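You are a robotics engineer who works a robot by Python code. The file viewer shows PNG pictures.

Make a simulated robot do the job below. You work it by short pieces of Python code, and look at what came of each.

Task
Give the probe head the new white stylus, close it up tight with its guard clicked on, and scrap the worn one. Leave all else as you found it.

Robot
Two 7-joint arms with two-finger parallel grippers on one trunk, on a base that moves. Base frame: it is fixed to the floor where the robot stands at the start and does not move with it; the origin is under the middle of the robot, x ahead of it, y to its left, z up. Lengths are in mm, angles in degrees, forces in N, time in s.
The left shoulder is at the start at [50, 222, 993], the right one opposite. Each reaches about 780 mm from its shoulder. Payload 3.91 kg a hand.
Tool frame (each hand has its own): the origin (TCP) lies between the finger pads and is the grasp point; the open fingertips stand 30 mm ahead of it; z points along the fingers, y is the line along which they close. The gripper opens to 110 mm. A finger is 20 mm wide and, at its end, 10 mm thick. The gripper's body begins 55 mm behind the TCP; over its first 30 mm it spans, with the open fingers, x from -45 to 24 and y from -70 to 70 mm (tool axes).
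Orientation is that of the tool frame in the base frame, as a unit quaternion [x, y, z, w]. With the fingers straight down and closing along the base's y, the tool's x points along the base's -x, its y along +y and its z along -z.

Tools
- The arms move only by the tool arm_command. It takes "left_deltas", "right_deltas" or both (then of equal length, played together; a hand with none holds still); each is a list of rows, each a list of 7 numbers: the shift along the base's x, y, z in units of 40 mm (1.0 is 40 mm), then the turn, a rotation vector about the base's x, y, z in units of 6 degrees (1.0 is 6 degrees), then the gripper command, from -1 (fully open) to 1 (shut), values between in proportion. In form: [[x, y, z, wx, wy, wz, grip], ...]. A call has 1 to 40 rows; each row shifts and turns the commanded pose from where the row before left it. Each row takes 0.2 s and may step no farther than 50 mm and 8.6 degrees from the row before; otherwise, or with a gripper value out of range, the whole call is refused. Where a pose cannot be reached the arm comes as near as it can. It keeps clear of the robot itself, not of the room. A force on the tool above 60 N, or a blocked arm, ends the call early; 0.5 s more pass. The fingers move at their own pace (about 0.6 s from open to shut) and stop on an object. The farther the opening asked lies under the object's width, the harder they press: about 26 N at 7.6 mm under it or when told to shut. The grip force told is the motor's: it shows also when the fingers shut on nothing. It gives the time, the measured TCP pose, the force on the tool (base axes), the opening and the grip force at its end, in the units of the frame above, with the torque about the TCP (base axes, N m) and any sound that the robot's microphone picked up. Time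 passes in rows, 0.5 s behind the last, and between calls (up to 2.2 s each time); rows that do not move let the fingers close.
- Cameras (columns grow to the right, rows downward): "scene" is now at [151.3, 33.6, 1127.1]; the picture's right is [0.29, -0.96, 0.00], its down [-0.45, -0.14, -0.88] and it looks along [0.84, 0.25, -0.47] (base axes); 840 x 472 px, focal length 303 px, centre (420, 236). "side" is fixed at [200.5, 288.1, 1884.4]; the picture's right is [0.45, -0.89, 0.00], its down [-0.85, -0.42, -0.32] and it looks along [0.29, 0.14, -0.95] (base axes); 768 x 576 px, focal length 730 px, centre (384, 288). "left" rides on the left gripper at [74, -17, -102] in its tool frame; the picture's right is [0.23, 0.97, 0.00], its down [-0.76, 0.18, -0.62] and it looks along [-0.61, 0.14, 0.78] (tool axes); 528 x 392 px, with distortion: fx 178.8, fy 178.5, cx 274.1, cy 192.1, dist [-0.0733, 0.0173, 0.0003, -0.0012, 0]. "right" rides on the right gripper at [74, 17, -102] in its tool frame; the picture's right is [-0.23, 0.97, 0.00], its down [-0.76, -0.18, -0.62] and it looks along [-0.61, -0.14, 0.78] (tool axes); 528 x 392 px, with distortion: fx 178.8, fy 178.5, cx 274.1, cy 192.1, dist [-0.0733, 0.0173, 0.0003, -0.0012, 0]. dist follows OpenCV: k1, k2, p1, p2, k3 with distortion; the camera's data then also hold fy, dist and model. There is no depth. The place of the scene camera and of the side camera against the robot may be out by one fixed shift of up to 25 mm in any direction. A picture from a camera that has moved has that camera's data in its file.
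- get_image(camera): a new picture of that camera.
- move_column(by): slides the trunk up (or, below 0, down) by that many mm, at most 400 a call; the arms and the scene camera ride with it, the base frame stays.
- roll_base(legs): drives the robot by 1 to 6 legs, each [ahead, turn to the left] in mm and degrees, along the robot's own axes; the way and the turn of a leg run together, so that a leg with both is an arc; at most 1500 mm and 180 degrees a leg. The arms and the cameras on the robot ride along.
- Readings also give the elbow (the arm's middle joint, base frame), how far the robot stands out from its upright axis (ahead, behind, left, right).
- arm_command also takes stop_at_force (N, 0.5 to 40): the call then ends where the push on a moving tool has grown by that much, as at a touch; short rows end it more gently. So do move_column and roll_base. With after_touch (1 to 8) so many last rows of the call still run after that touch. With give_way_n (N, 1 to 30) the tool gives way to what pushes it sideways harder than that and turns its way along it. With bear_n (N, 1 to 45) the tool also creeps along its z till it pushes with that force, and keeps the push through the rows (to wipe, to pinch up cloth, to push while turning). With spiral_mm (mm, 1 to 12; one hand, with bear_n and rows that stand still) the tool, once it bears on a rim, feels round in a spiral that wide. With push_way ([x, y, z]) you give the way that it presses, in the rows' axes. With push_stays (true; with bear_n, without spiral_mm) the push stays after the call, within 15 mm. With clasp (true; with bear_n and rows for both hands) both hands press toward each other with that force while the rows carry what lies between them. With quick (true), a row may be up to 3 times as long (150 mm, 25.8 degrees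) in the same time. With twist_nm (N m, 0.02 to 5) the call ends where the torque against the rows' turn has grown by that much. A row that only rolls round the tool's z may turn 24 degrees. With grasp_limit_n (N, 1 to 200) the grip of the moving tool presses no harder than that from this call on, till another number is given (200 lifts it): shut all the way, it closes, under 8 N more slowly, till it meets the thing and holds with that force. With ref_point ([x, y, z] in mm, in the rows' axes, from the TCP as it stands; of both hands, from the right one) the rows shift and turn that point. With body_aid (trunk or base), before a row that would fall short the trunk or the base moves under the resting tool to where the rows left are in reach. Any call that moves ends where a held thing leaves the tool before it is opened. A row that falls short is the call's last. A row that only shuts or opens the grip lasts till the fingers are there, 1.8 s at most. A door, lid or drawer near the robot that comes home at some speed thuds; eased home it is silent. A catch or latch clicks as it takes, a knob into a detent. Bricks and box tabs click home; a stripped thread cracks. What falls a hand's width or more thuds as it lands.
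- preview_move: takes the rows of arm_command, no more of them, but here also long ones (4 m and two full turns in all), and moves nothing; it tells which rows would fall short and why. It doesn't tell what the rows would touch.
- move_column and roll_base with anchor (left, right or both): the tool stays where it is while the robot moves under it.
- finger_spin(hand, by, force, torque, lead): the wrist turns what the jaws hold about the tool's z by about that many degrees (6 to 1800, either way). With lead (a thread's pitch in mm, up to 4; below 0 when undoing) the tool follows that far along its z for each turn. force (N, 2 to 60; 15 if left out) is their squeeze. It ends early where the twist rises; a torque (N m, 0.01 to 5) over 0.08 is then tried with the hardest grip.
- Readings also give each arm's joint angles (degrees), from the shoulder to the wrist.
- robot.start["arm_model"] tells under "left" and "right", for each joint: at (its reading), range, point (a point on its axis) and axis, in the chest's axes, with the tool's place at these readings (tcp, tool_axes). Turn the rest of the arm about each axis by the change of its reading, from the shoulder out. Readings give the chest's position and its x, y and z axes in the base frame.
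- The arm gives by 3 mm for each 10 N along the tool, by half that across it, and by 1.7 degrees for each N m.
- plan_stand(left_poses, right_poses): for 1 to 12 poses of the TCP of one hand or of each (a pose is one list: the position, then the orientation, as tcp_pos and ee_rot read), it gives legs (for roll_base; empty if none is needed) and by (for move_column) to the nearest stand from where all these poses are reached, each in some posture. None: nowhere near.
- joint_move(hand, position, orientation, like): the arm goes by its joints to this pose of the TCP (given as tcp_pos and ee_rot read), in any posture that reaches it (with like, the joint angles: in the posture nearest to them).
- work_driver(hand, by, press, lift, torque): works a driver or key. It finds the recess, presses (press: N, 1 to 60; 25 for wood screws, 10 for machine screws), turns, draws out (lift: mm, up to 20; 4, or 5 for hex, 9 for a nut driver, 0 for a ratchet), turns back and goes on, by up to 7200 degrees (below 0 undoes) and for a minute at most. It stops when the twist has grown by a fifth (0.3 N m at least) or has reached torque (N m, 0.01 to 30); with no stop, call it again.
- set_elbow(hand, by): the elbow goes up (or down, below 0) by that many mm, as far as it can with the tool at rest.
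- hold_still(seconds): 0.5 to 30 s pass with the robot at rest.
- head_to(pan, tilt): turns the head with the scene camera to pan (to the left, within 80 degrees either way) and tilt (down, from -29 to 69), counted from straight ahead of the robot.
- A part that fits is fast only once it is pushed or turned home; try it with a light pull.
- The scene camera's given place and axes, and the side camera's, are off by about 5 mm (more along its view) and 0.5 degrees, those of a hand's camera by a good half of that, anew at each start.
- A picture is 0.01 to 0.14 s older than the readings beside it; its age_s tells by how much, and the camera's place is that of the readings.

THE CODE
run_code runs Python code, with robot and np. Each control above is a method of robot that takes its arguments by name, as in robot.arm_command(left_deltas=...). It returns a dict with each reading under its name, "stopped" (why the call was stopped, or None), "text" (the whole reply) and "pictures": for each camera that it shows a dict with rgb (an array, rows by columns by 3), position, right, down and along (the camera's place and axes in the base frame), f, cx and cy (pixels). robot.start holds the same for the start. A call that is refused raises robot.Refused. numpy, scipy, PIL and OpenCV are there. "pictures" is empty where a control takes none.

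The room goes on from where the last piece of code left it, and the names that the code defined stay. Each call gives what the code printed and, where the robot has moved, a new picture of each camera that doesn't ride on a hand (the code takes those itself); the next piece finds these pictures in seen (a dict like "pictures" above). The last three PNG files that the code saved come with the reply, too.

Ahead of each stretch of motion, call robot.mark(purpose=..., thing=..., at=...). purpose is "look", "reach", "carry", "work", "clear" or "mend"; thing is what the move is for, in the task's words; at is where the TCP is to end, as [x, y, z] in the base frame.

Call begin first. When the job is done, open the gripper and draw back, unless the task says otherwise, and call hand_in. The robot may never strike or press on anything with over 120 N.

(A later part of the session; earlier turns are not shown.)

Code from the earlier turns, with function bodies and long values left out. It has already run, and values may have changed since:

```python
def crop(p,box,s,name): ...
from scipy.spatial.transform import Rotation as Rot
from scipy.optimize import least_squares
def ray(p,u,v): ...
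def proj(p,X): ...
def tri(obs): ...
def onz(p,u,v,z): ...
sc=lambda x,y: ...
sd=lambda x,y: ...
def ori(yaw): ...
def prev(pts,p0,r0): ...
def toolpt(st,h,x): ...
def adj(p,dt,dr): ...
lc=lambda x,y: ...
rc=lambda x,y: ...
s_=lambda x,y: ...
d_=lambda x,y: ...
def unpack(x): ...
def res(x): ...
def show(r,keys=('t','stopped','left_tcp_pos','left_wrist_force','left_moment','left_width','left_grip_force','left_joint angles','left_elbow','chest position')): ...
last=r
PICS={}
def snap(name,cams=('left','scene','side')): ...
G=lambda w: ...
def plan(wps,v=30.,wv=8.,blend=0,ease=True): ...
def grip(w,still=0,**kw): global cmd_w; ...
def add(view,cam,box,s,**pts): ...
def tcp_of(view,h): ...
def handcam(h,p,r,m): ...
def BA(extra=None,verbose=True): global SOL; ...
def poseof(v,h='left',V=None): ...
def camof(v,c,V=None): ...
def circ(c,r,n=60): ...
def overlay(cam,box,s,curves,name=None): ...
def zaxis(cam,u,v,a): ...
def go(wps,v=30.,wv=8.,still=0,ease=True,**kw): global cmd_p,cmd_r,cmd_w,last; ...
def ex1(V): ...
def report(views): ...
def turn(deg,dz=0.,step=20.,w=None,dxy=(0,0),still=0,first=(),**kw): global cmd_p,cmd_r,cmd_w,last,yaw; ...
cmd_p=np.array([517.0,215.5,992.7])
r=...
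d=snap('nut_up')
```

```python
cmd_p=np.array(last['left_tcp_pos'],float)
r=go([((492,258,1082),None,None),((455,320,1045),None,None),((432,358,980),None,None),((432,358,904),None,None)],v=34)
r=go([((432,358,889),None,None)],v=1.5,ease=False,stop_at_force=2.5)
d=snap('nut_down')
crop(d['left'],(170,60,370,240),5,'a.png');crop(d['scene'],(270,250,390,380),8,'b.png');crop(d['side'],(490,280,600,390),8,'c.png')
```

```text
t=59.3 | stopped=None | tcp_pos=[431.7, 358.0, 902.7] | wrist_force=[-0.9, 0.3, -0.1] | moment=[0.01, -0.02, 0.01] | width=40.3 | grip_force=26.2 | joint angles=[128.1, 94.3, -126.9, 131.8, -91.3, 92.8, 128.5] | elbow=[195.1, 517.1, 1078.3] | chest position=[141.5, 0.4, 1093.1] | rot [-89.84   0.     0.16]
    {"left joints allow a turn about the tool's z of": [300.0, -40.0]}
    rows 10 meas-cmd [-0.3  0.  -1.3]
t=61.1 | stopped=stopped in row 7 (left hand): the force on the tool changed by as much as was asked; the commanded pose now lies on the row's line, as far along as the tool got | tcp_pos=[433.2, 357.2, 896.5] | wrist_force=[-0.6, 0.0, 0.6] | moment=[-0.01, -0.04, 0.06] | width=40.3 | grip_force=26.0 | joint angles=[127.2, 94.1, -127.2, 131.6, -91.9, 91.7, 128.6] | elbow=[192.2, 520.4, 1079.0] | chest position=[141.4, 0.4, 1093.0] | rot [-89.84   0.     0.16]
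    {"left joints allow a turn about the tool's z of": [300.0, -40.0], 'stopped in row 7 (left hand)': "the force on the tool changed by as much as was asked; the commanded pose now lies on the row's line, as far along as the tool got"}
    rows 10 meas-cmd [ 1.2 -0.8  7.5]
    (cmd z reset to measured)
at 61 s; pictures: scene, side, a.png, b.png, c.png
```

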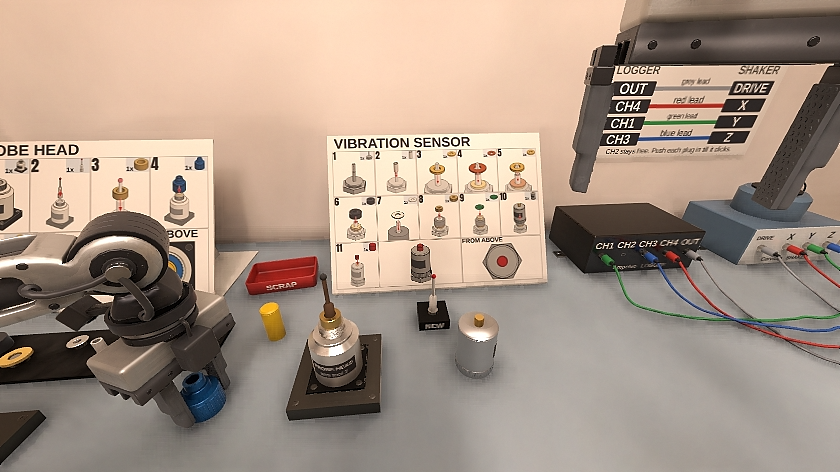

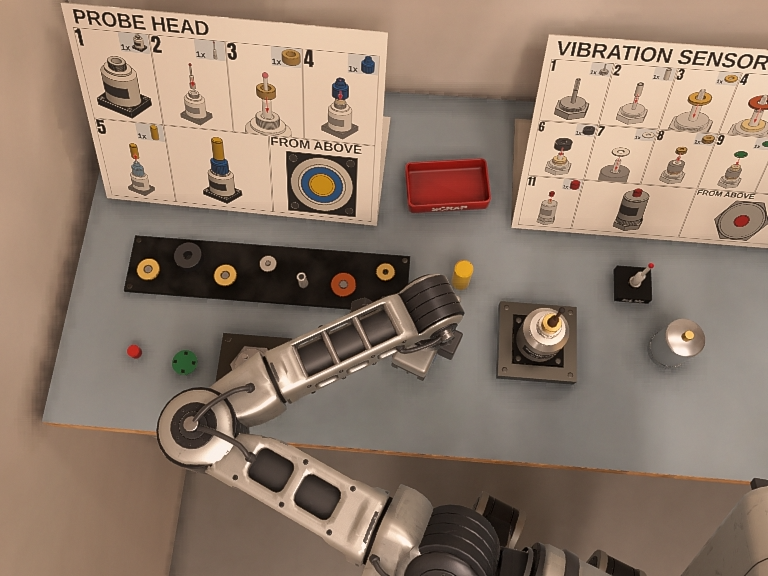

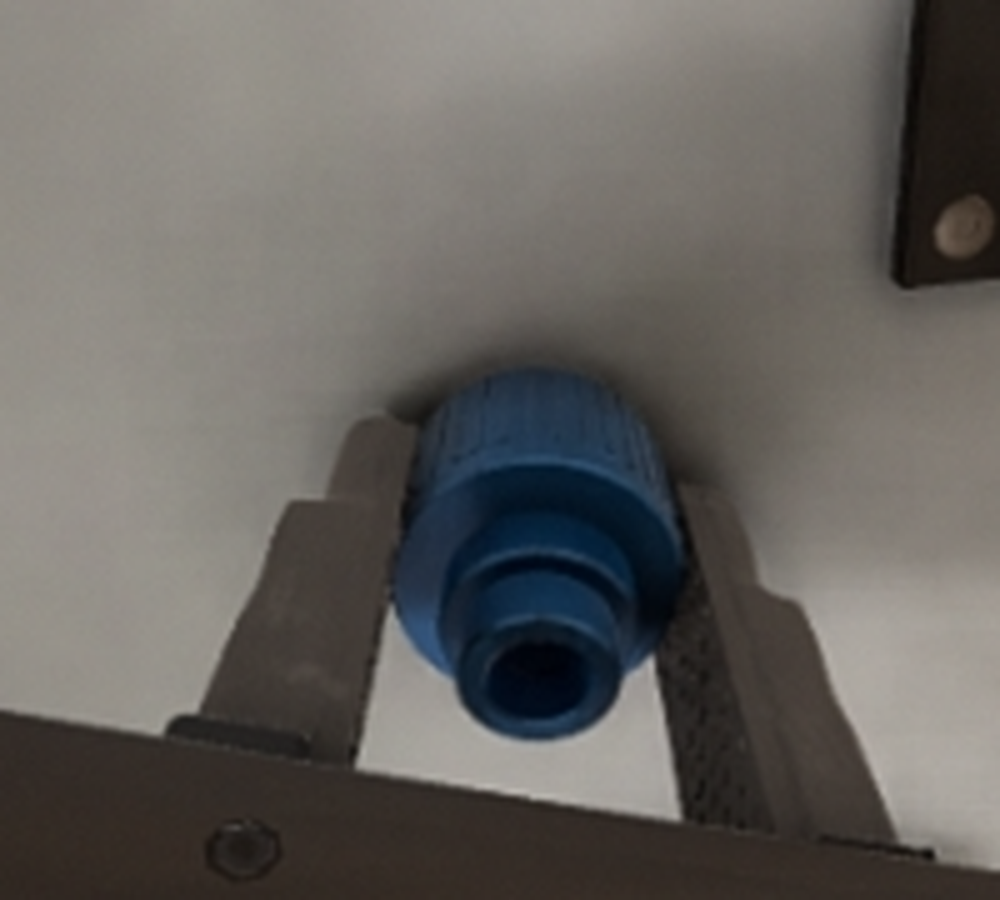

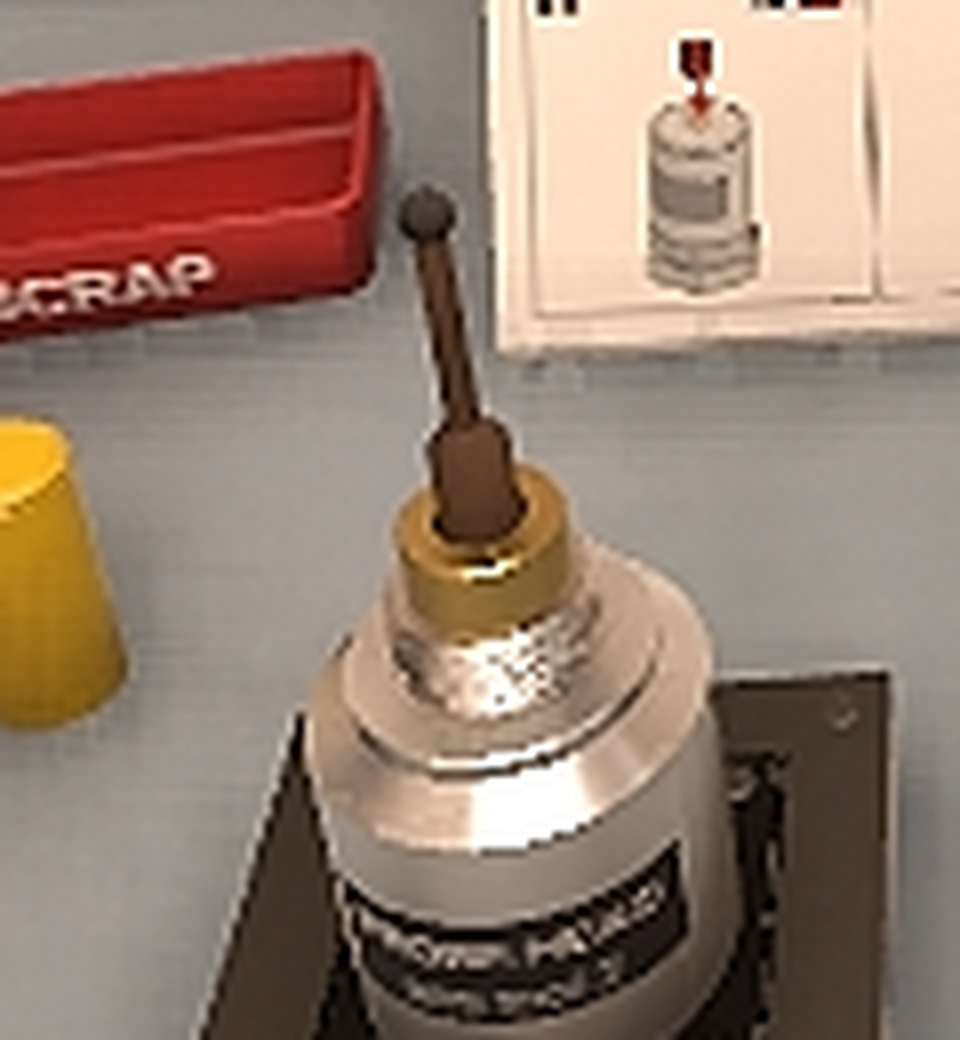

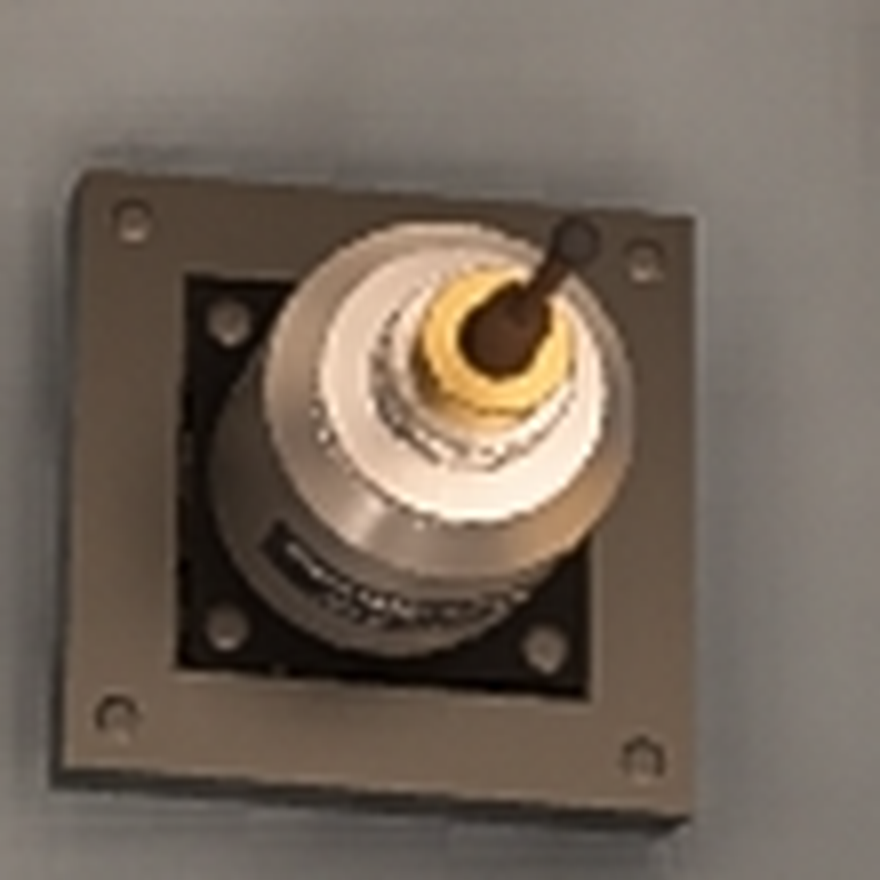

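```python
NUT_PARK=np.array([432.6,357.6,896.5])
B=(170,60)
add('nut_grip0','left',B,5,FR=(230,124),FL=(778,33),BL=(769,523),sFR=(281,162),sFL=(729,87),bFR=(386,238),bFL=(648,199),ntop=(539,677))
add('nut_90','left',B,5,BR=(229,130),FR=(774,38),FL=(766,525),sBR=(283,168),sFR=(729,93),bBR=(382,248),bFR=(643,203))
add('nut_540','left',B,5,FL=(231,124),BL=(774,36),BR=(763,518),sFL=(285,161),sBL=(727,90),bFL=(385,240),bBL=(644,198))
add('nut_810','left',B,5,FL=(234,124),BL=(770,36),BR=(762,513),sFL=(286,162),sBL=(723,90),bFL=(386,240),bBL=(640,196),sBR=(729,489))
add('nut_x','left',B,5,BL=(236,124),BR=(768,35),sBL=(289,163),sBR=(724,91),bBL=(388,240),bBR=(642,196),sFR=(729,488))
add('nut_up','left',B,5,FL=(325,79),BL=(704,17),BR=(714,383),sFL=(358,106),sBL=(671,54),sBR=(685,361),sFR=(424,398),bFL=(430,165),bBL=(614,132),ball=(880,680),can=(617,794))
add('nut_down','side',(490,280),8,BL=(82,172),BR=(698,216),FR=(692,812),FL=(63,765),sBL=(132,219),sBR=(643,260),sFR=(643,757),sFL=(117,715),bBL=(229,323),bFL=(226,626),bFR=(543,649),wball=(574,241))
add('nut_down','scene',(270,250),8,wball=(428,213))
def ex2(V):
    c=(V['FR']+V['FL']+V['BR']+V['BL'])/4
    o=ex1(V)
    for v in('nut_540','nut_810','nut_x'):
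        p,r=poseof(v,'left',V);o+=list(((p+r.apply([0,0,18]))[:2]-c[:2])/.15)
    for g in 'sb':
        m=sum(V[g+k] for k in('FR','FL','BR','BL'))/4;o+=list((m[:2]-c[:2])/.1)+[(V[g+k][2]-m[2])/.2 for k in('FR','FL','BR','BL')]
    return o
BA(ex2)
AX=sum(SOL[k] for k in('FR','FL','BR','BL'))[:2]/4;print(AX)
Sx=camof('nut_down','scene')
cv=[circ([*AX,z],r,40) for z,r in[(987,6),(971,13),(959,13),(1029,4)]]
overlay(Sx,(290,265,370,365),10,cv,'a.png')
NB=SOL['ball']
cv=[circ([*NB[:2],z],r,30) for z,r in[(NB[2]-42,6),(880,6),(NB[2],4)]]
overlay(Sx,(405,265,465,340),14,cv,'b.png')
overlay(camof('nut_down','side'),(605,250,670,310),14,cv,'c.png')
```

```text
cost 87.71895142709725 170
  ('guard_open', 'left') [ 0.33  0.62  0.19  0.09 -0.05  0.01]
  ('guard_up', 'left') [-0.29 -1.14  0.04 -0.05 -0.01  0.07]
  ('nut_540', 'left') [-1.07  1.03 -0.74 -0.02 -0.03  0.01]
  ('nut_810', 'left') [ 0.01  0.6  -0.53 -0.01  0.01  0.02]
  ('nut_90', 'left') [ 0.27 -0.33  0.22 -0.01 -0.01 -0.03]
  ('nut_grip0', 'left') [ 0.47 -0.34  1.06 -0.04  0.03 -0.04]
  ('nut_up', 'left') [-0.2  -0.22 -0.37 -0.01  0.01 -0.02]
  ('nut_x', 'left') [-1.19  0.17 -0.07 -0.   -0.02  0.  ]
  ('over_guard', 'left') [-0.2   1.2  -0.09  0.01  0.04  0.02]
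  ('over_guard', 'scene') [ 0.12 -0.12 -0.28  0.02  0.01 -0.03]
  ('over_nut', 'left') [ 0.05 -0.32  1.01  0.03  0.01 -0.02]
  ('start', 'left') [ 0.79 -0.02 -1.33 -0.09 -0.06 -0.02]
  ('start', 'right') [ 0.45 -1.01  0.58  0.07 -0.03 -0.02]
  ('start', 'scene') [-0.14  0.13  0.29 -0.01 -0.02  0.01]
  BL [547.78 286.05 879.65]
  BR [587.39 184.46 879.68]
  FL [446.   246.13 879.63]
  FR [486.1  144.68 879.43]
  bBL [531.99 251.69 882.15]
  bBR [553.55 200.   882.2 ]
  bFL [480.21 230.89 882.29]
  bFR [500.98 178.97 882.14]
  ball [660.76 122.09 948.9 ]
  can [590.68  43.52 947.25]
  fing [ 9.55  0.83 29.4 ]
  guard [ 516.78  215.33 1046.4 ]
  m_left [-3.79 -1.19  2.92  0.15 -0.38  0.04]
  m_right [ 4.11  0.86  1.9   0.02 -0.2   0.02]
  m_scene [-10.19   1.33   2.21   0.06  -0.08  -0.62]
  m_side [-13.55   5.55   1.68   0.14   0.03  -0.34]
  ntop [516.83 215.44 999.22]
  sBL [542.57 274.67 879.37]
  sBR [576.04 189.27 879.4 ]
  sFL [457.33 241.09 879.53]
  sFR [491.03 155.68 879.45]
  wball [ 516.78  215.33 1028.88]
[(('start', 'right', 'FR'), [1.4, 1.0]), (('start', 'scene', 'sFL'), [-0.2, 1.0]), (('over_guard', 'scene', 'FR'), [-0.7, -0.8])]
[516.82 215.33]
at 61 s; pictures: a.png, b.png, c.png
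```

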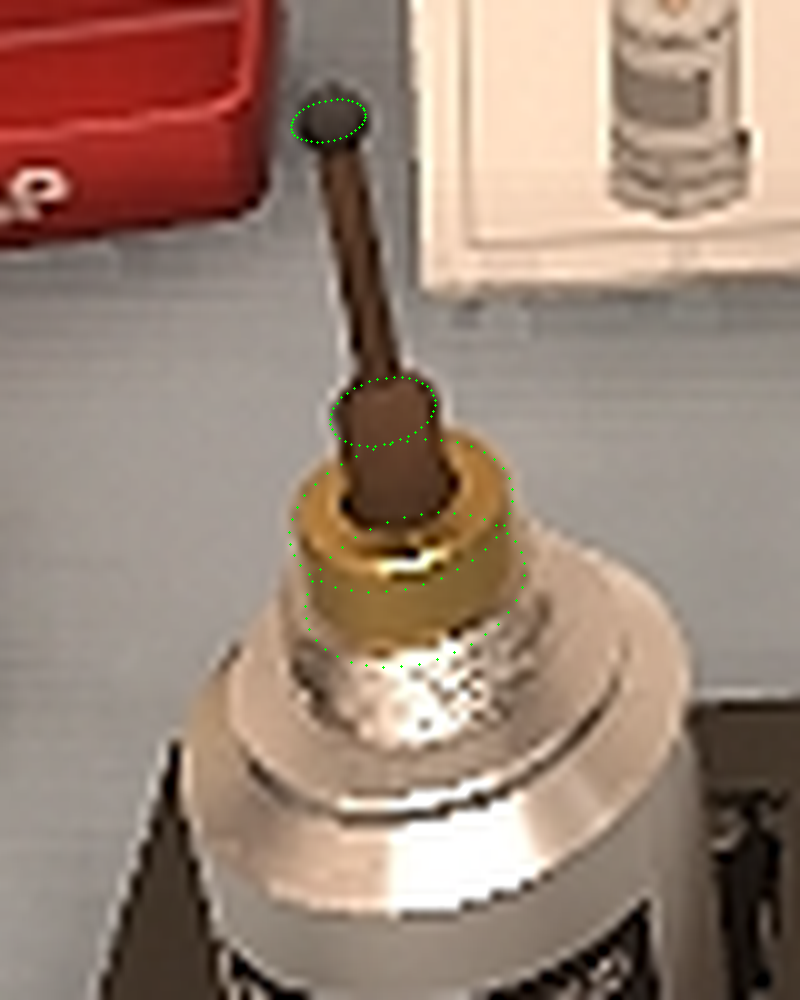

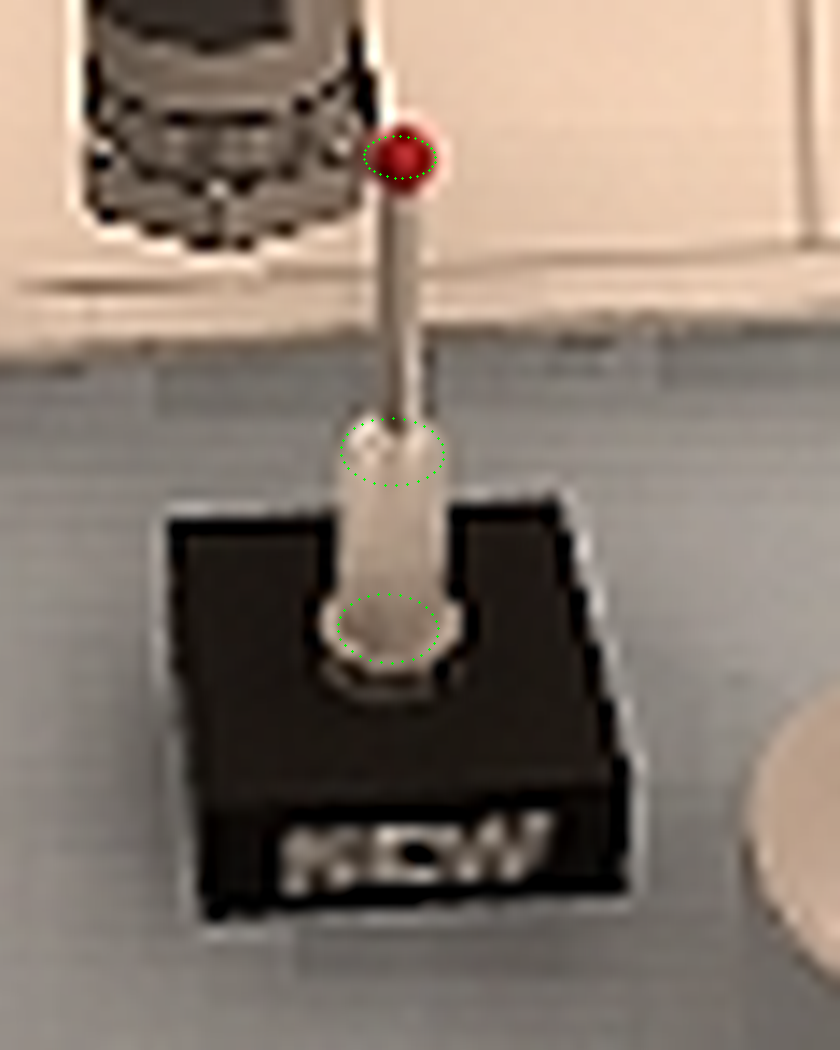

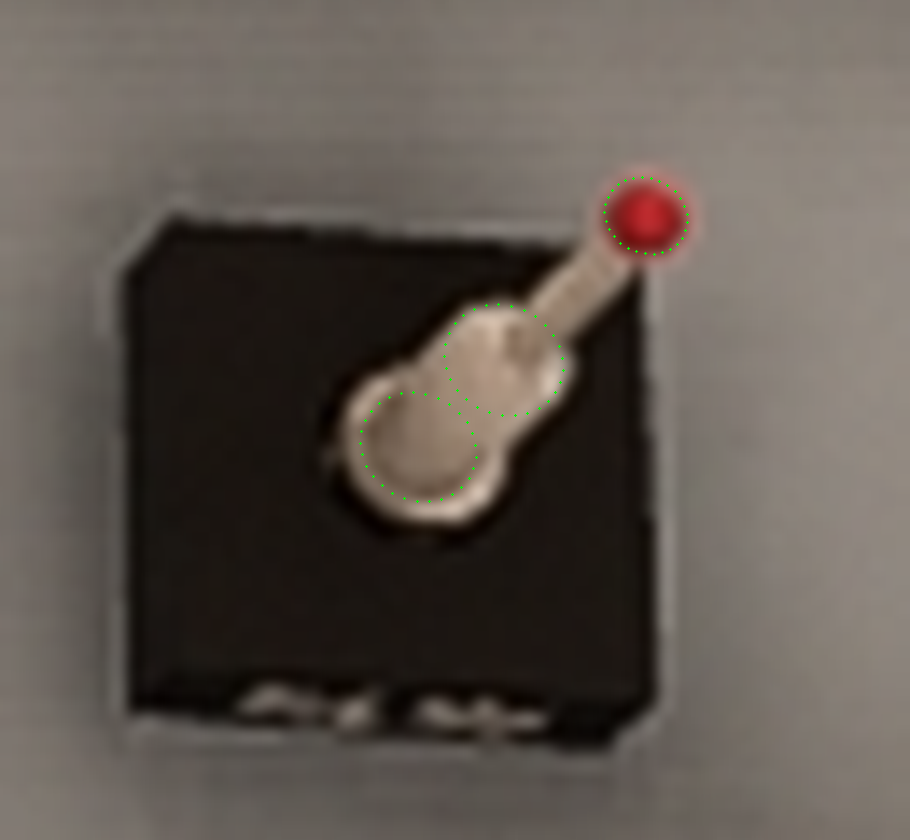

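```python
cmd_p=NUT_PARK.copy()
robot.mark(purpose='clear',thing='blue nut',at=[432.6,357.6,960])
grip(54);snap('nut_released')
robot.mark(purpose='reach',thing='brass ring',at=[*AX,993])
r=go([((*NUT_PARK[:2],962),None,54),((455,320,1040),None,48),((490,260,1073),None,42),((513,222,1072),None,40),((*AX,1050),None,40),((*AX,993.5),None,40,22)],v=32,still=1)
d=snap('ring_open')
FE=('FR','FL','BR','BL','sFR','sFL','sBR','sBL','bFR','bFL','bBR','bBL')
def headcv(extra=()): return [circ([*AX,z],r,40) for z,r in extra]+[np.array([SOL[k] for k in FE])]
overlay(camof('ring_open','left'),(200,60,350,220),7,headcv([(987,6),(972.5,12.5),(1029,4)]),'a.png');crop(d['scene'],(270,250,390,380),8,'b.png')
```

```text
t=61.8 | stopped=None | tcp_pos=[433.1, 357.2, 896.5] | wrist_force=[-0.5, -0.8, 0.5] | moment=[-0.01, 0.01, -0.01] | width=54.4 | grip_force=0.0 | joint angles=[127.2, 94.1, -127.2, 131.6, -91.9, 91.7, 128.6] | elbow=[192.2, 520.4, 1079.0] | chest position=[141.4, 0.4, 1093.0] | rot [-89.84   0.     0.16]
    {'left_mean force': [-0.28, 0.17, -0.17], "left joints allow a turn about the tool's z of": [300.0, -40.0]}
    rows 1 meas-cmd [ 0.5 -0.4  0. ]
t=64.7 | stopped=None | tcp_pos=[518.5, 215.0, 991.4] | wrist_force=[0.3, 0.6, -0.2] | moment=[-0.01, -0.03, -0.01] | width=41.6 | grip_force=0.1 | joint angles=[123.7, 54.0, -112.0, 117.3, -70.3, 86.7, 149.2] | elbow=[352.8, 454.1, 1190.4] | chest position=[141.5, 0.4, 1092.8] | rot [-89.68  -0.08  -0.08]
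    {"left joints allow a turn about the tool's z of": [320.0, -20.0]}
    rows 14 meas-cmd [ 1.68 -0.33 -2.1 ]
at 65 s; pictures: scene, side, a.png, b.png
```

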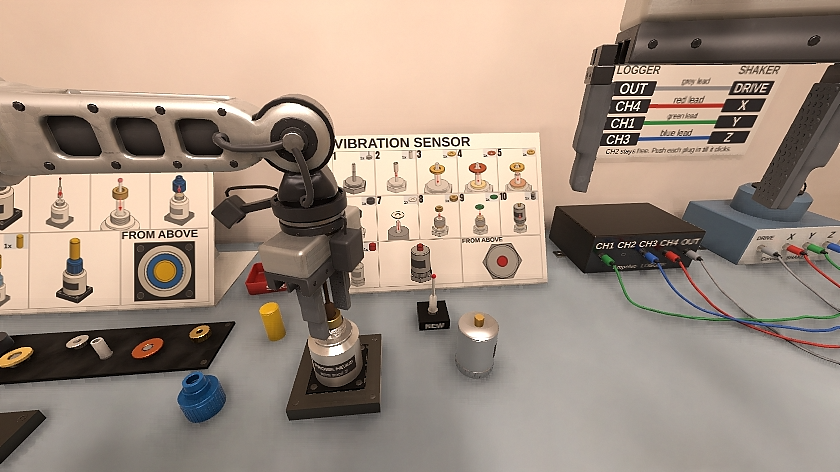

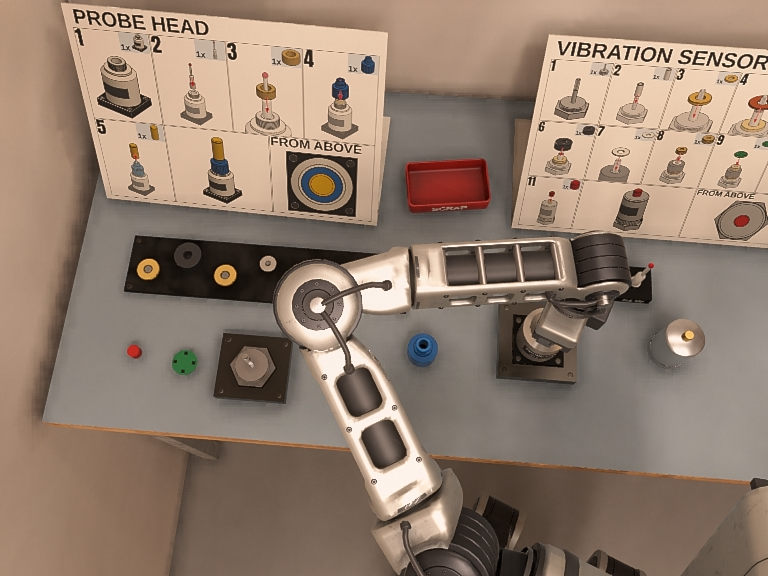

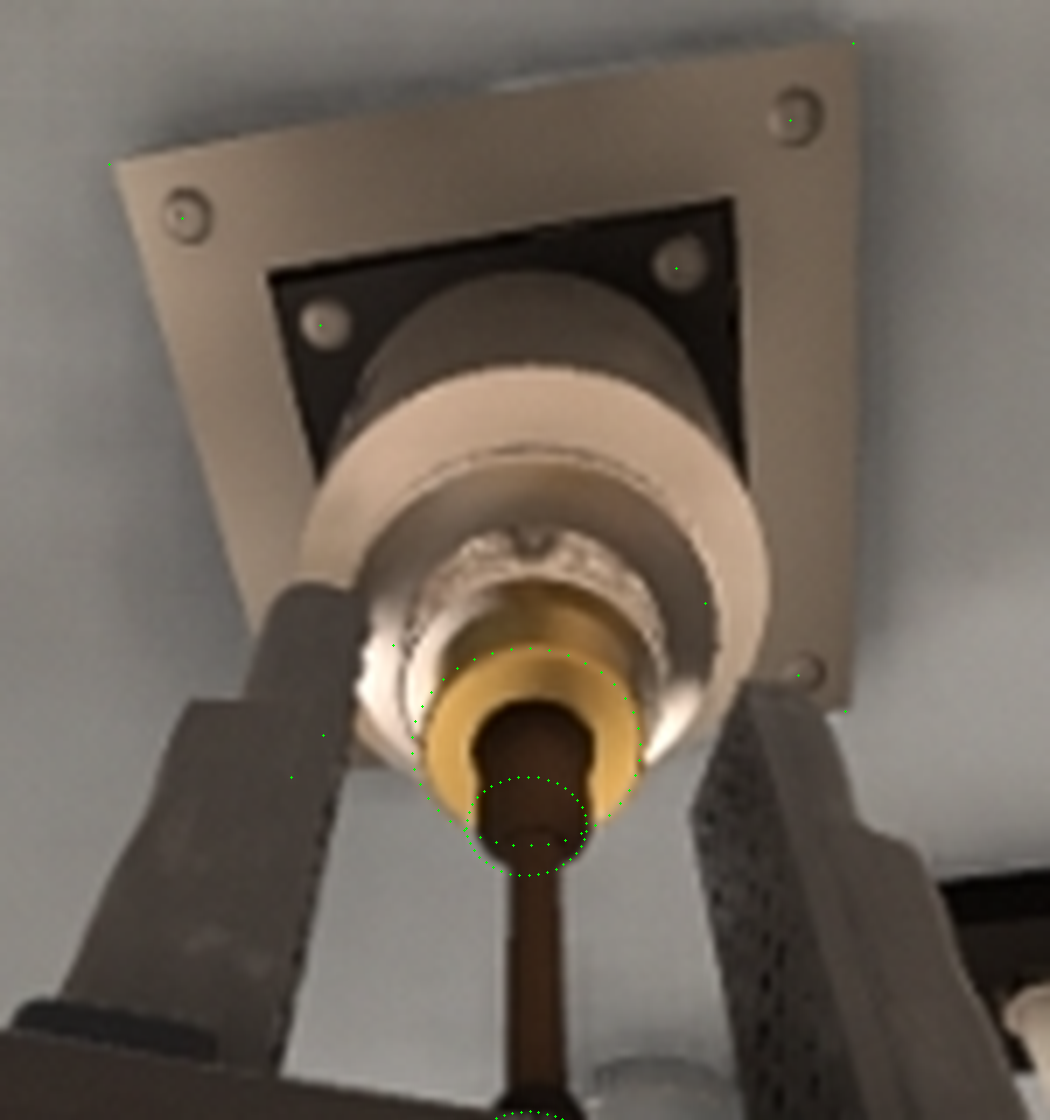

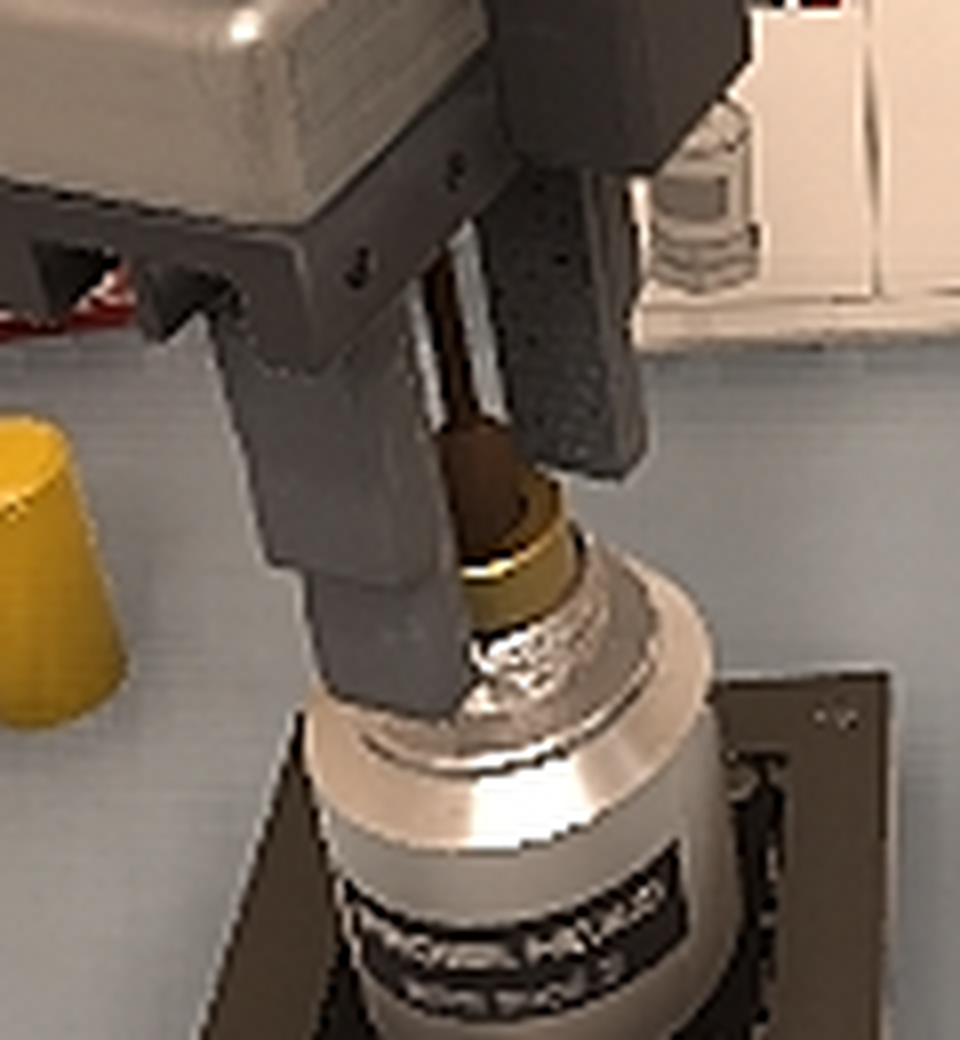

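```python
def locate(view,box,s,xyz=(),**pts):
    p,r=tcp_of(view,'left')
    X=np.array([SOL[k] for k in pts]+[a for a,b in xyz]);U=np.array([pts[k] for k in pts]+[b for a,b in xyz])/s+box[:2]
    def f(e):
        c=handcam('left',p+e[:3],Rot.from_rotvec(e[3:],degrees=True)*r,SOL['m_left'])
        return np.r_[((proj(c,X)-U)/.3).ravel(),e[:3]/.7,e[3:]/.06]
    so=least_squares(f,np.zeros(6));SOL[(view,'left')]=so.x;print(view,'located',p+so.x[:3],'cost',round(so.cost,1),'off axis',(p+so.x[:3])[:2]-AX);return p+so.x[:3]
cmd_p=locate('ring_open',(200,60),7,FL=(112,165),BL=(858,43),BR=(850,709),sFL=(187,216),sBL=(796,117),sBR=(805,674),bFL=(325,323),bBL=(680,263))
r=go([((*AX,992.6),None,0)],still=3)
d=snap('ring_held')
overlay(camof('ring_held','left'),(200,60,350,220),7,headcv([(987,6),(972.5,12),(1029,4)]),'a.png');crop(d['scene'],(270,250,390,380),8,'b.png')
```

```text
ring_open located [517.91 214.56 991.4 ] cost 4.8 off axis [ 1.09 -0.77]
t=65.5 | stopped=None | tcp_pos=[515.5, 215.9, 993.1] | wrist_force=[0.0, -0.2, -0.3] | moment=[0.01, 0.04, 0.02] | width=23.4 | grip_force=26.1 | joint angles=[124.0, 54.2, -111.9, 117.5, -70.1, 87.0, 149.2] | elbow=[351.9, 453.6, 1189.8] | chest position=[141.4, 0.4, 1092.8] | rot [-89.68  -0.08  -0.08]
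    {'left_mean force': [0.41, 0.12, -0.02], "left joints allow a turn about the tool's z of": [320.0, -20.0]}
    rows 4 meas-cmd [-1.32  0.57  0.5 ]
at 66 s; pictures: scene, side, a.png, b.png
```

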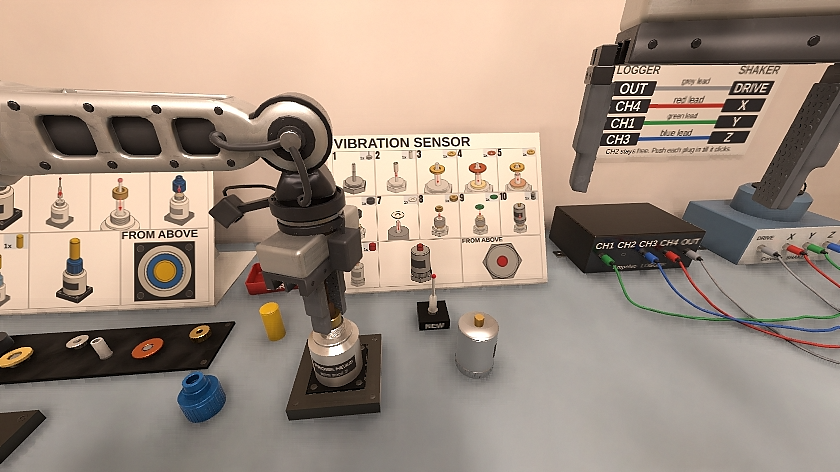

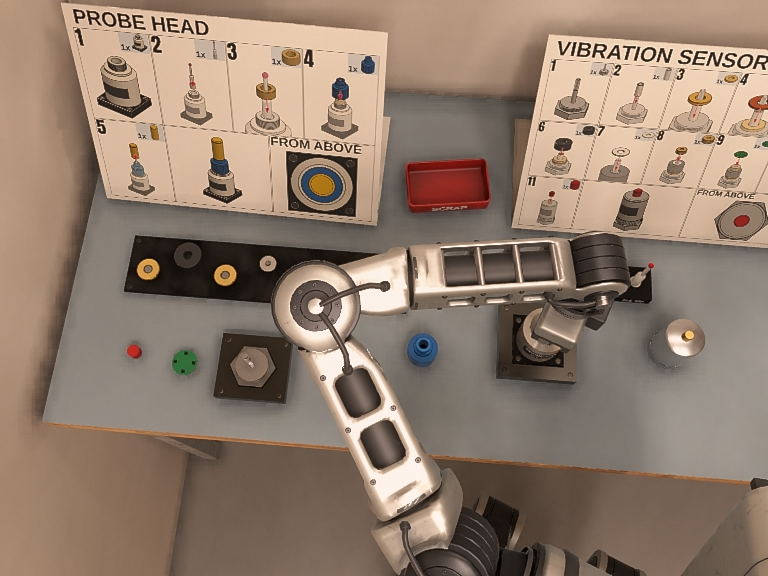

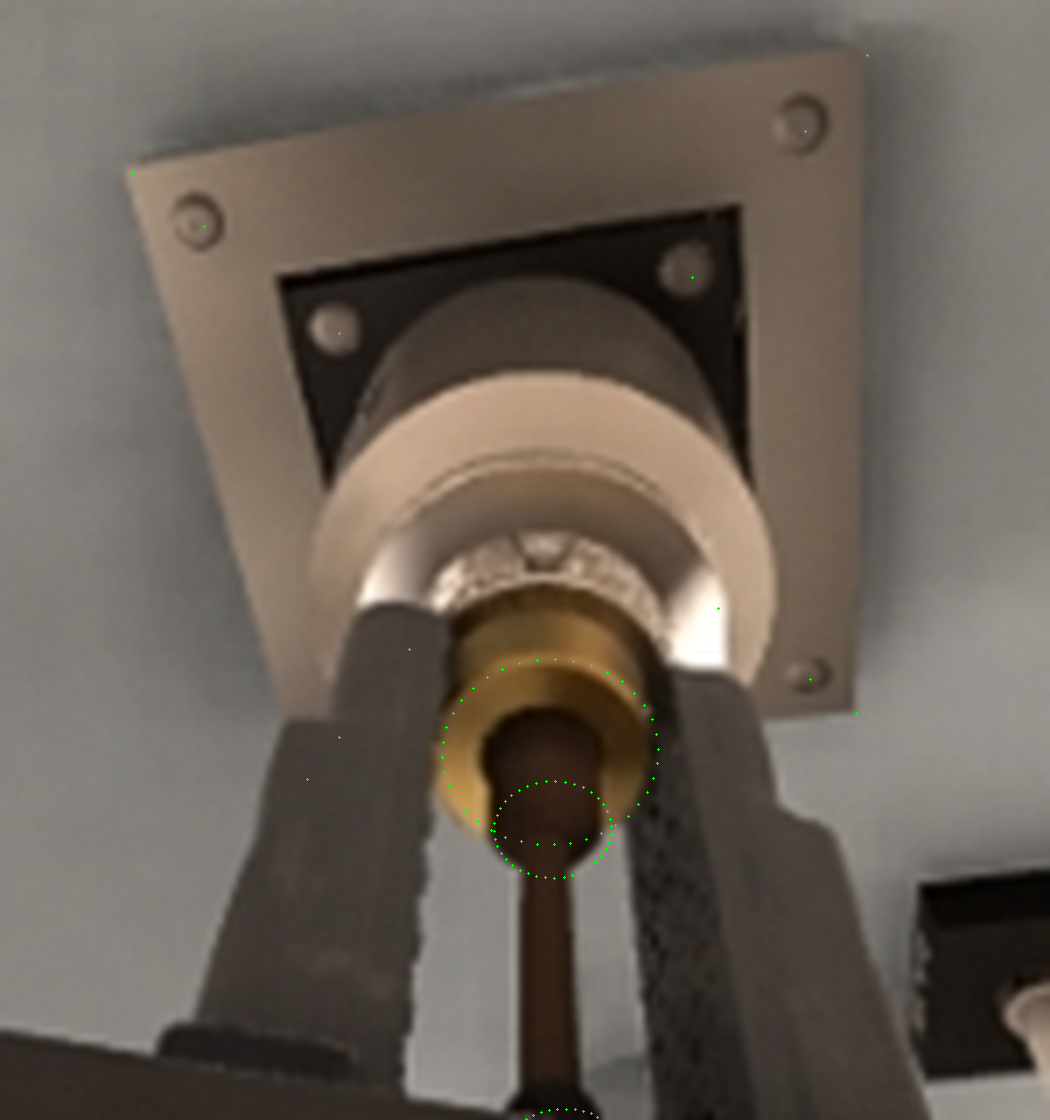

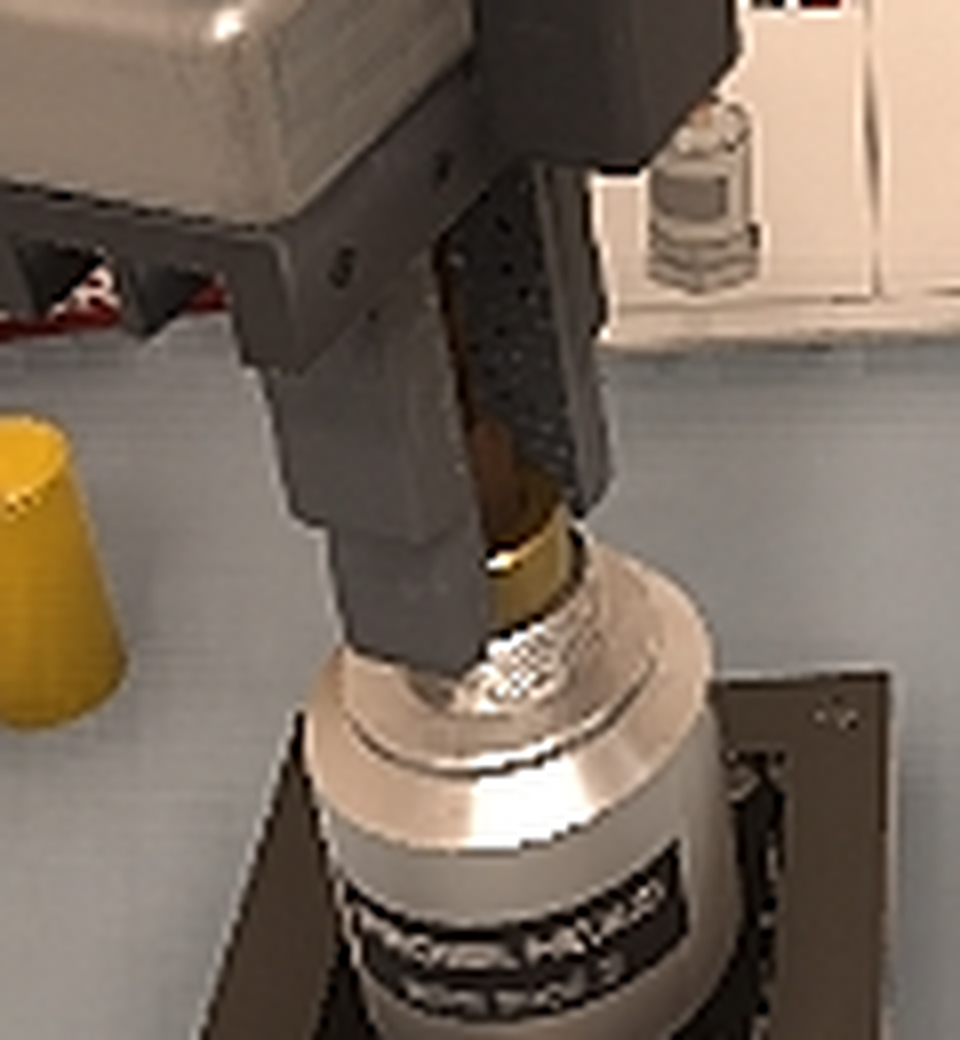

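```python
RING_AT=locate('ring_held',(200,60),7,FL=(125,170),BL=(864,47),BR=(854,709),sFL=(197,221),sBL=(801,123),sBR=(808,674),bFL=(335,328),bBL=(686,269))
robot.mark(purpose='carry',thing='brass ring',at=[498,325,893])
r=go([((*AX,1022),None,None,7),((*AX,1078),None,None,18)])
d=snap('ring_up')
crop(d['left'],(200,60,350,220),7,'a.png');crop(d['scene'],(270,230,390,380),7,'b.png')
```

```text
ring_held located [516.42 215.18 993.02] cost 4.0 off axis [-0.4  -0.14]
t=67.8 | stopped=None | tcp_pos=[516.0, 217.4, 1080.0] | wrist_force=[-0.1, -0.8, 0.3] | moment=[0.0, 0.0, -0.01] | width=23.4 | grip_force=25.9 | joint angles=[132.1, 51.5, -106.9, 109.7, -60.5, 97.4, 146.5] | elbow=[341.5, 443.8, 1223.3] | chest position=[141.4, 0.4, 1093.6] | rot [-89.68  -0.08  -0.08]
    {"left joints allow a turn about the tool's z of": [320.0, -30.0]}
    rows 9 meas-cmd [-0.82  2.07  2.  ]
at 68 s; pictures: scene, side, a.png, b.png
```

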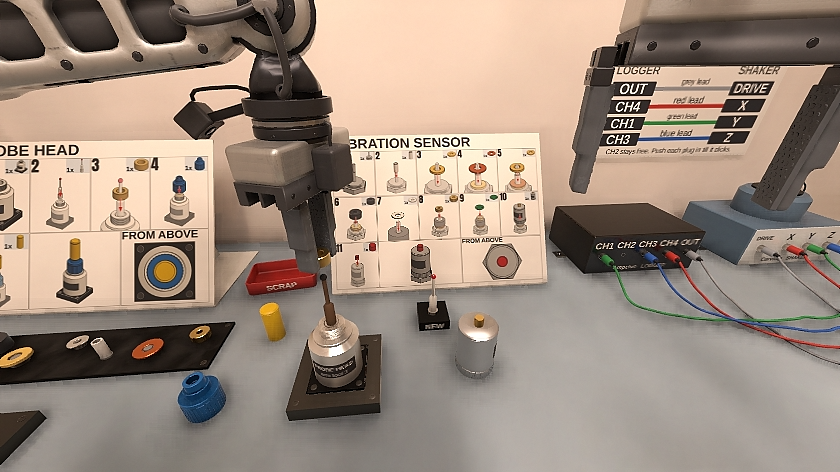

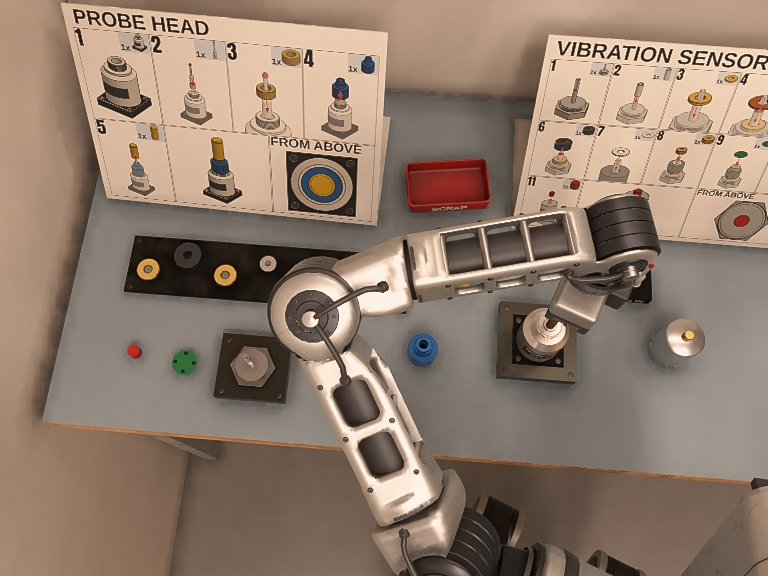

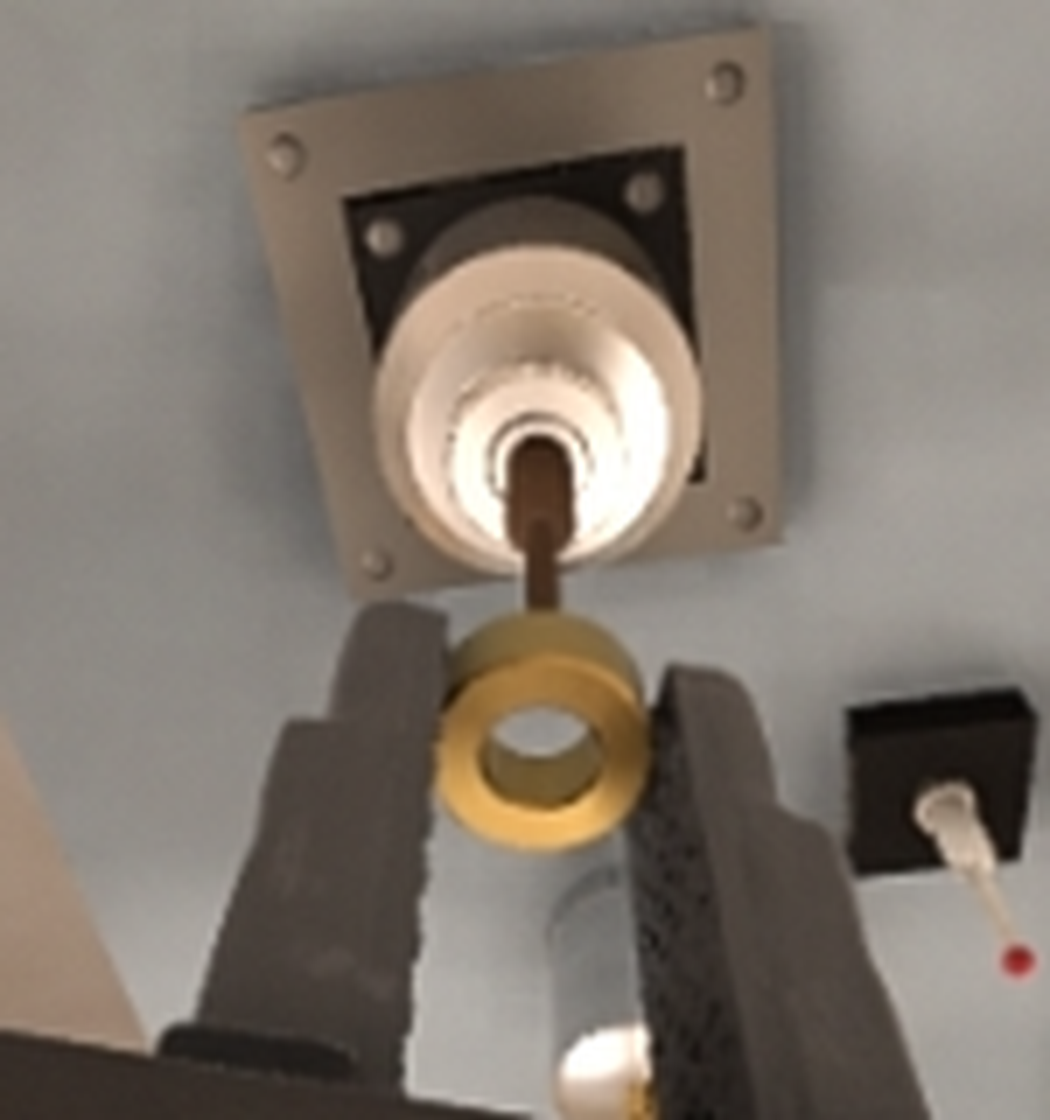

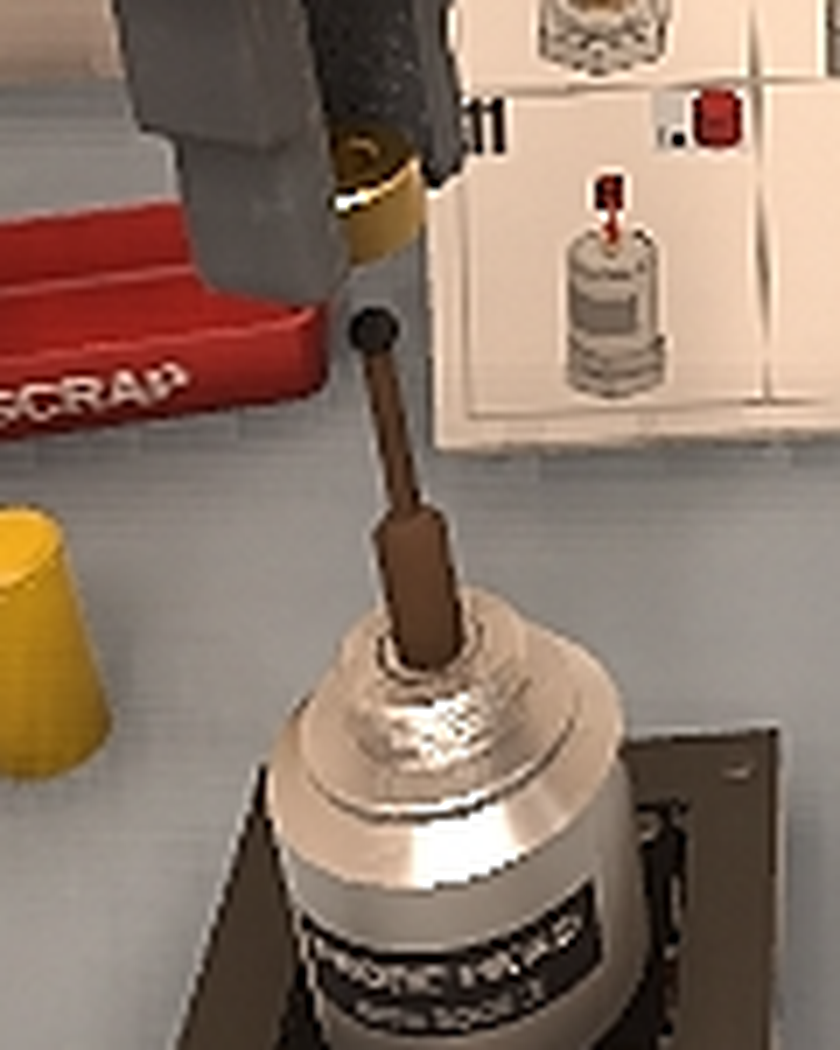

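```python
cmd_p=locate('ring_up',(200,60),7,FL=(238,117),BL=(770,27),BR=(785,542),FR=(353,600),sFL=(285,154),sBL=(724,82),sBR=(744,513),sFR=(376,563),bFL=(383,236),bBL=(644,190),ball=(1017,960))
r=go([((508,265,1076),None,None),((500,312,1040),None,None),((497,330,980),None,None),((497,330,899),None,None)],v=34)
r=go([((497,330,884),None,None)],v=1.5,ease=False,stop_at_force=2.5)
d=snap('ring_down')
TC=handcam('left',np.zeros(3),Rot.identity(),SOL['m_left'])
def tcam(v): return dict(TC,rgb=PICS[v]['left']['rgb'])
overlay(tcam('ring_down'),(230,120,330,220),10,[circ([0,0.4,z],r,40) for z,r in[(20.5,12),(20.5,7),(31,12)]],'a.png');crop(d['scene'],(180,260,330,430),6,'b.png')
```

```text
ring_up located [ 515.89  216.21 1079.67] cost 8.8 off axis [-0.93  0.88]
t=70.1 | stopped=None | tcp_pos=[496.1, 331.5, 899.0] | wrist_force=[-0.3, -1.1, -0.5] | moment=[-0.01, 0.0, -0.02] | width=23.4 | grip_force=26.4 | joint angles=[117.7, 76.9, -121.5, 120.8, -87.0, 83.1, 132.2] | elbow=[270.9, 509.2, 1123.4] | chest position=[141.4, 0.4, 1093.0] | rot [-89.68  -0.08  -0.08]
    {"left joints allow a turn about the tool's z of": [300.0, -40.0]}
    rows 9 meas-cmd [-0.9  1.5  0. ]
t=72.2 | stopped=stopped in row 8 (left hand): the force on the tool changed by as much as was asked; the commanded pose now lies on the row's line, as far along as the tool got | tcp_pos=[497.7, 330.4, 890.7] | wrist_force=[-0.2, 0.4, 0.1] | moment=[-0.01, 0.04, -0.01] | width=23.4 | grip_force=25.8 | joint angles=[116.4, 76.6, -121.8, 120.7, -88.0, 81.8, 132.6] | elbow=[275.5, 508.3, 1119.5] | chest position=[141.4, 0.4, 1092.9] | rot [-89.68  -0.08  -0.08]
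    {"left joints allow a turn about the tool's z of": [300.0, -40.0], 'stopped in row 8 (left hand)': "the force on the tool changed by as much as was asked; the commanded pose now lies on the row's line, as far along as the tool got"}
    rows 10 meas-cmd [0.7 0.4 6.7]
    (cmd z reset to measured)
at 72 s; pictures: scene, side, a.png, b.png
```

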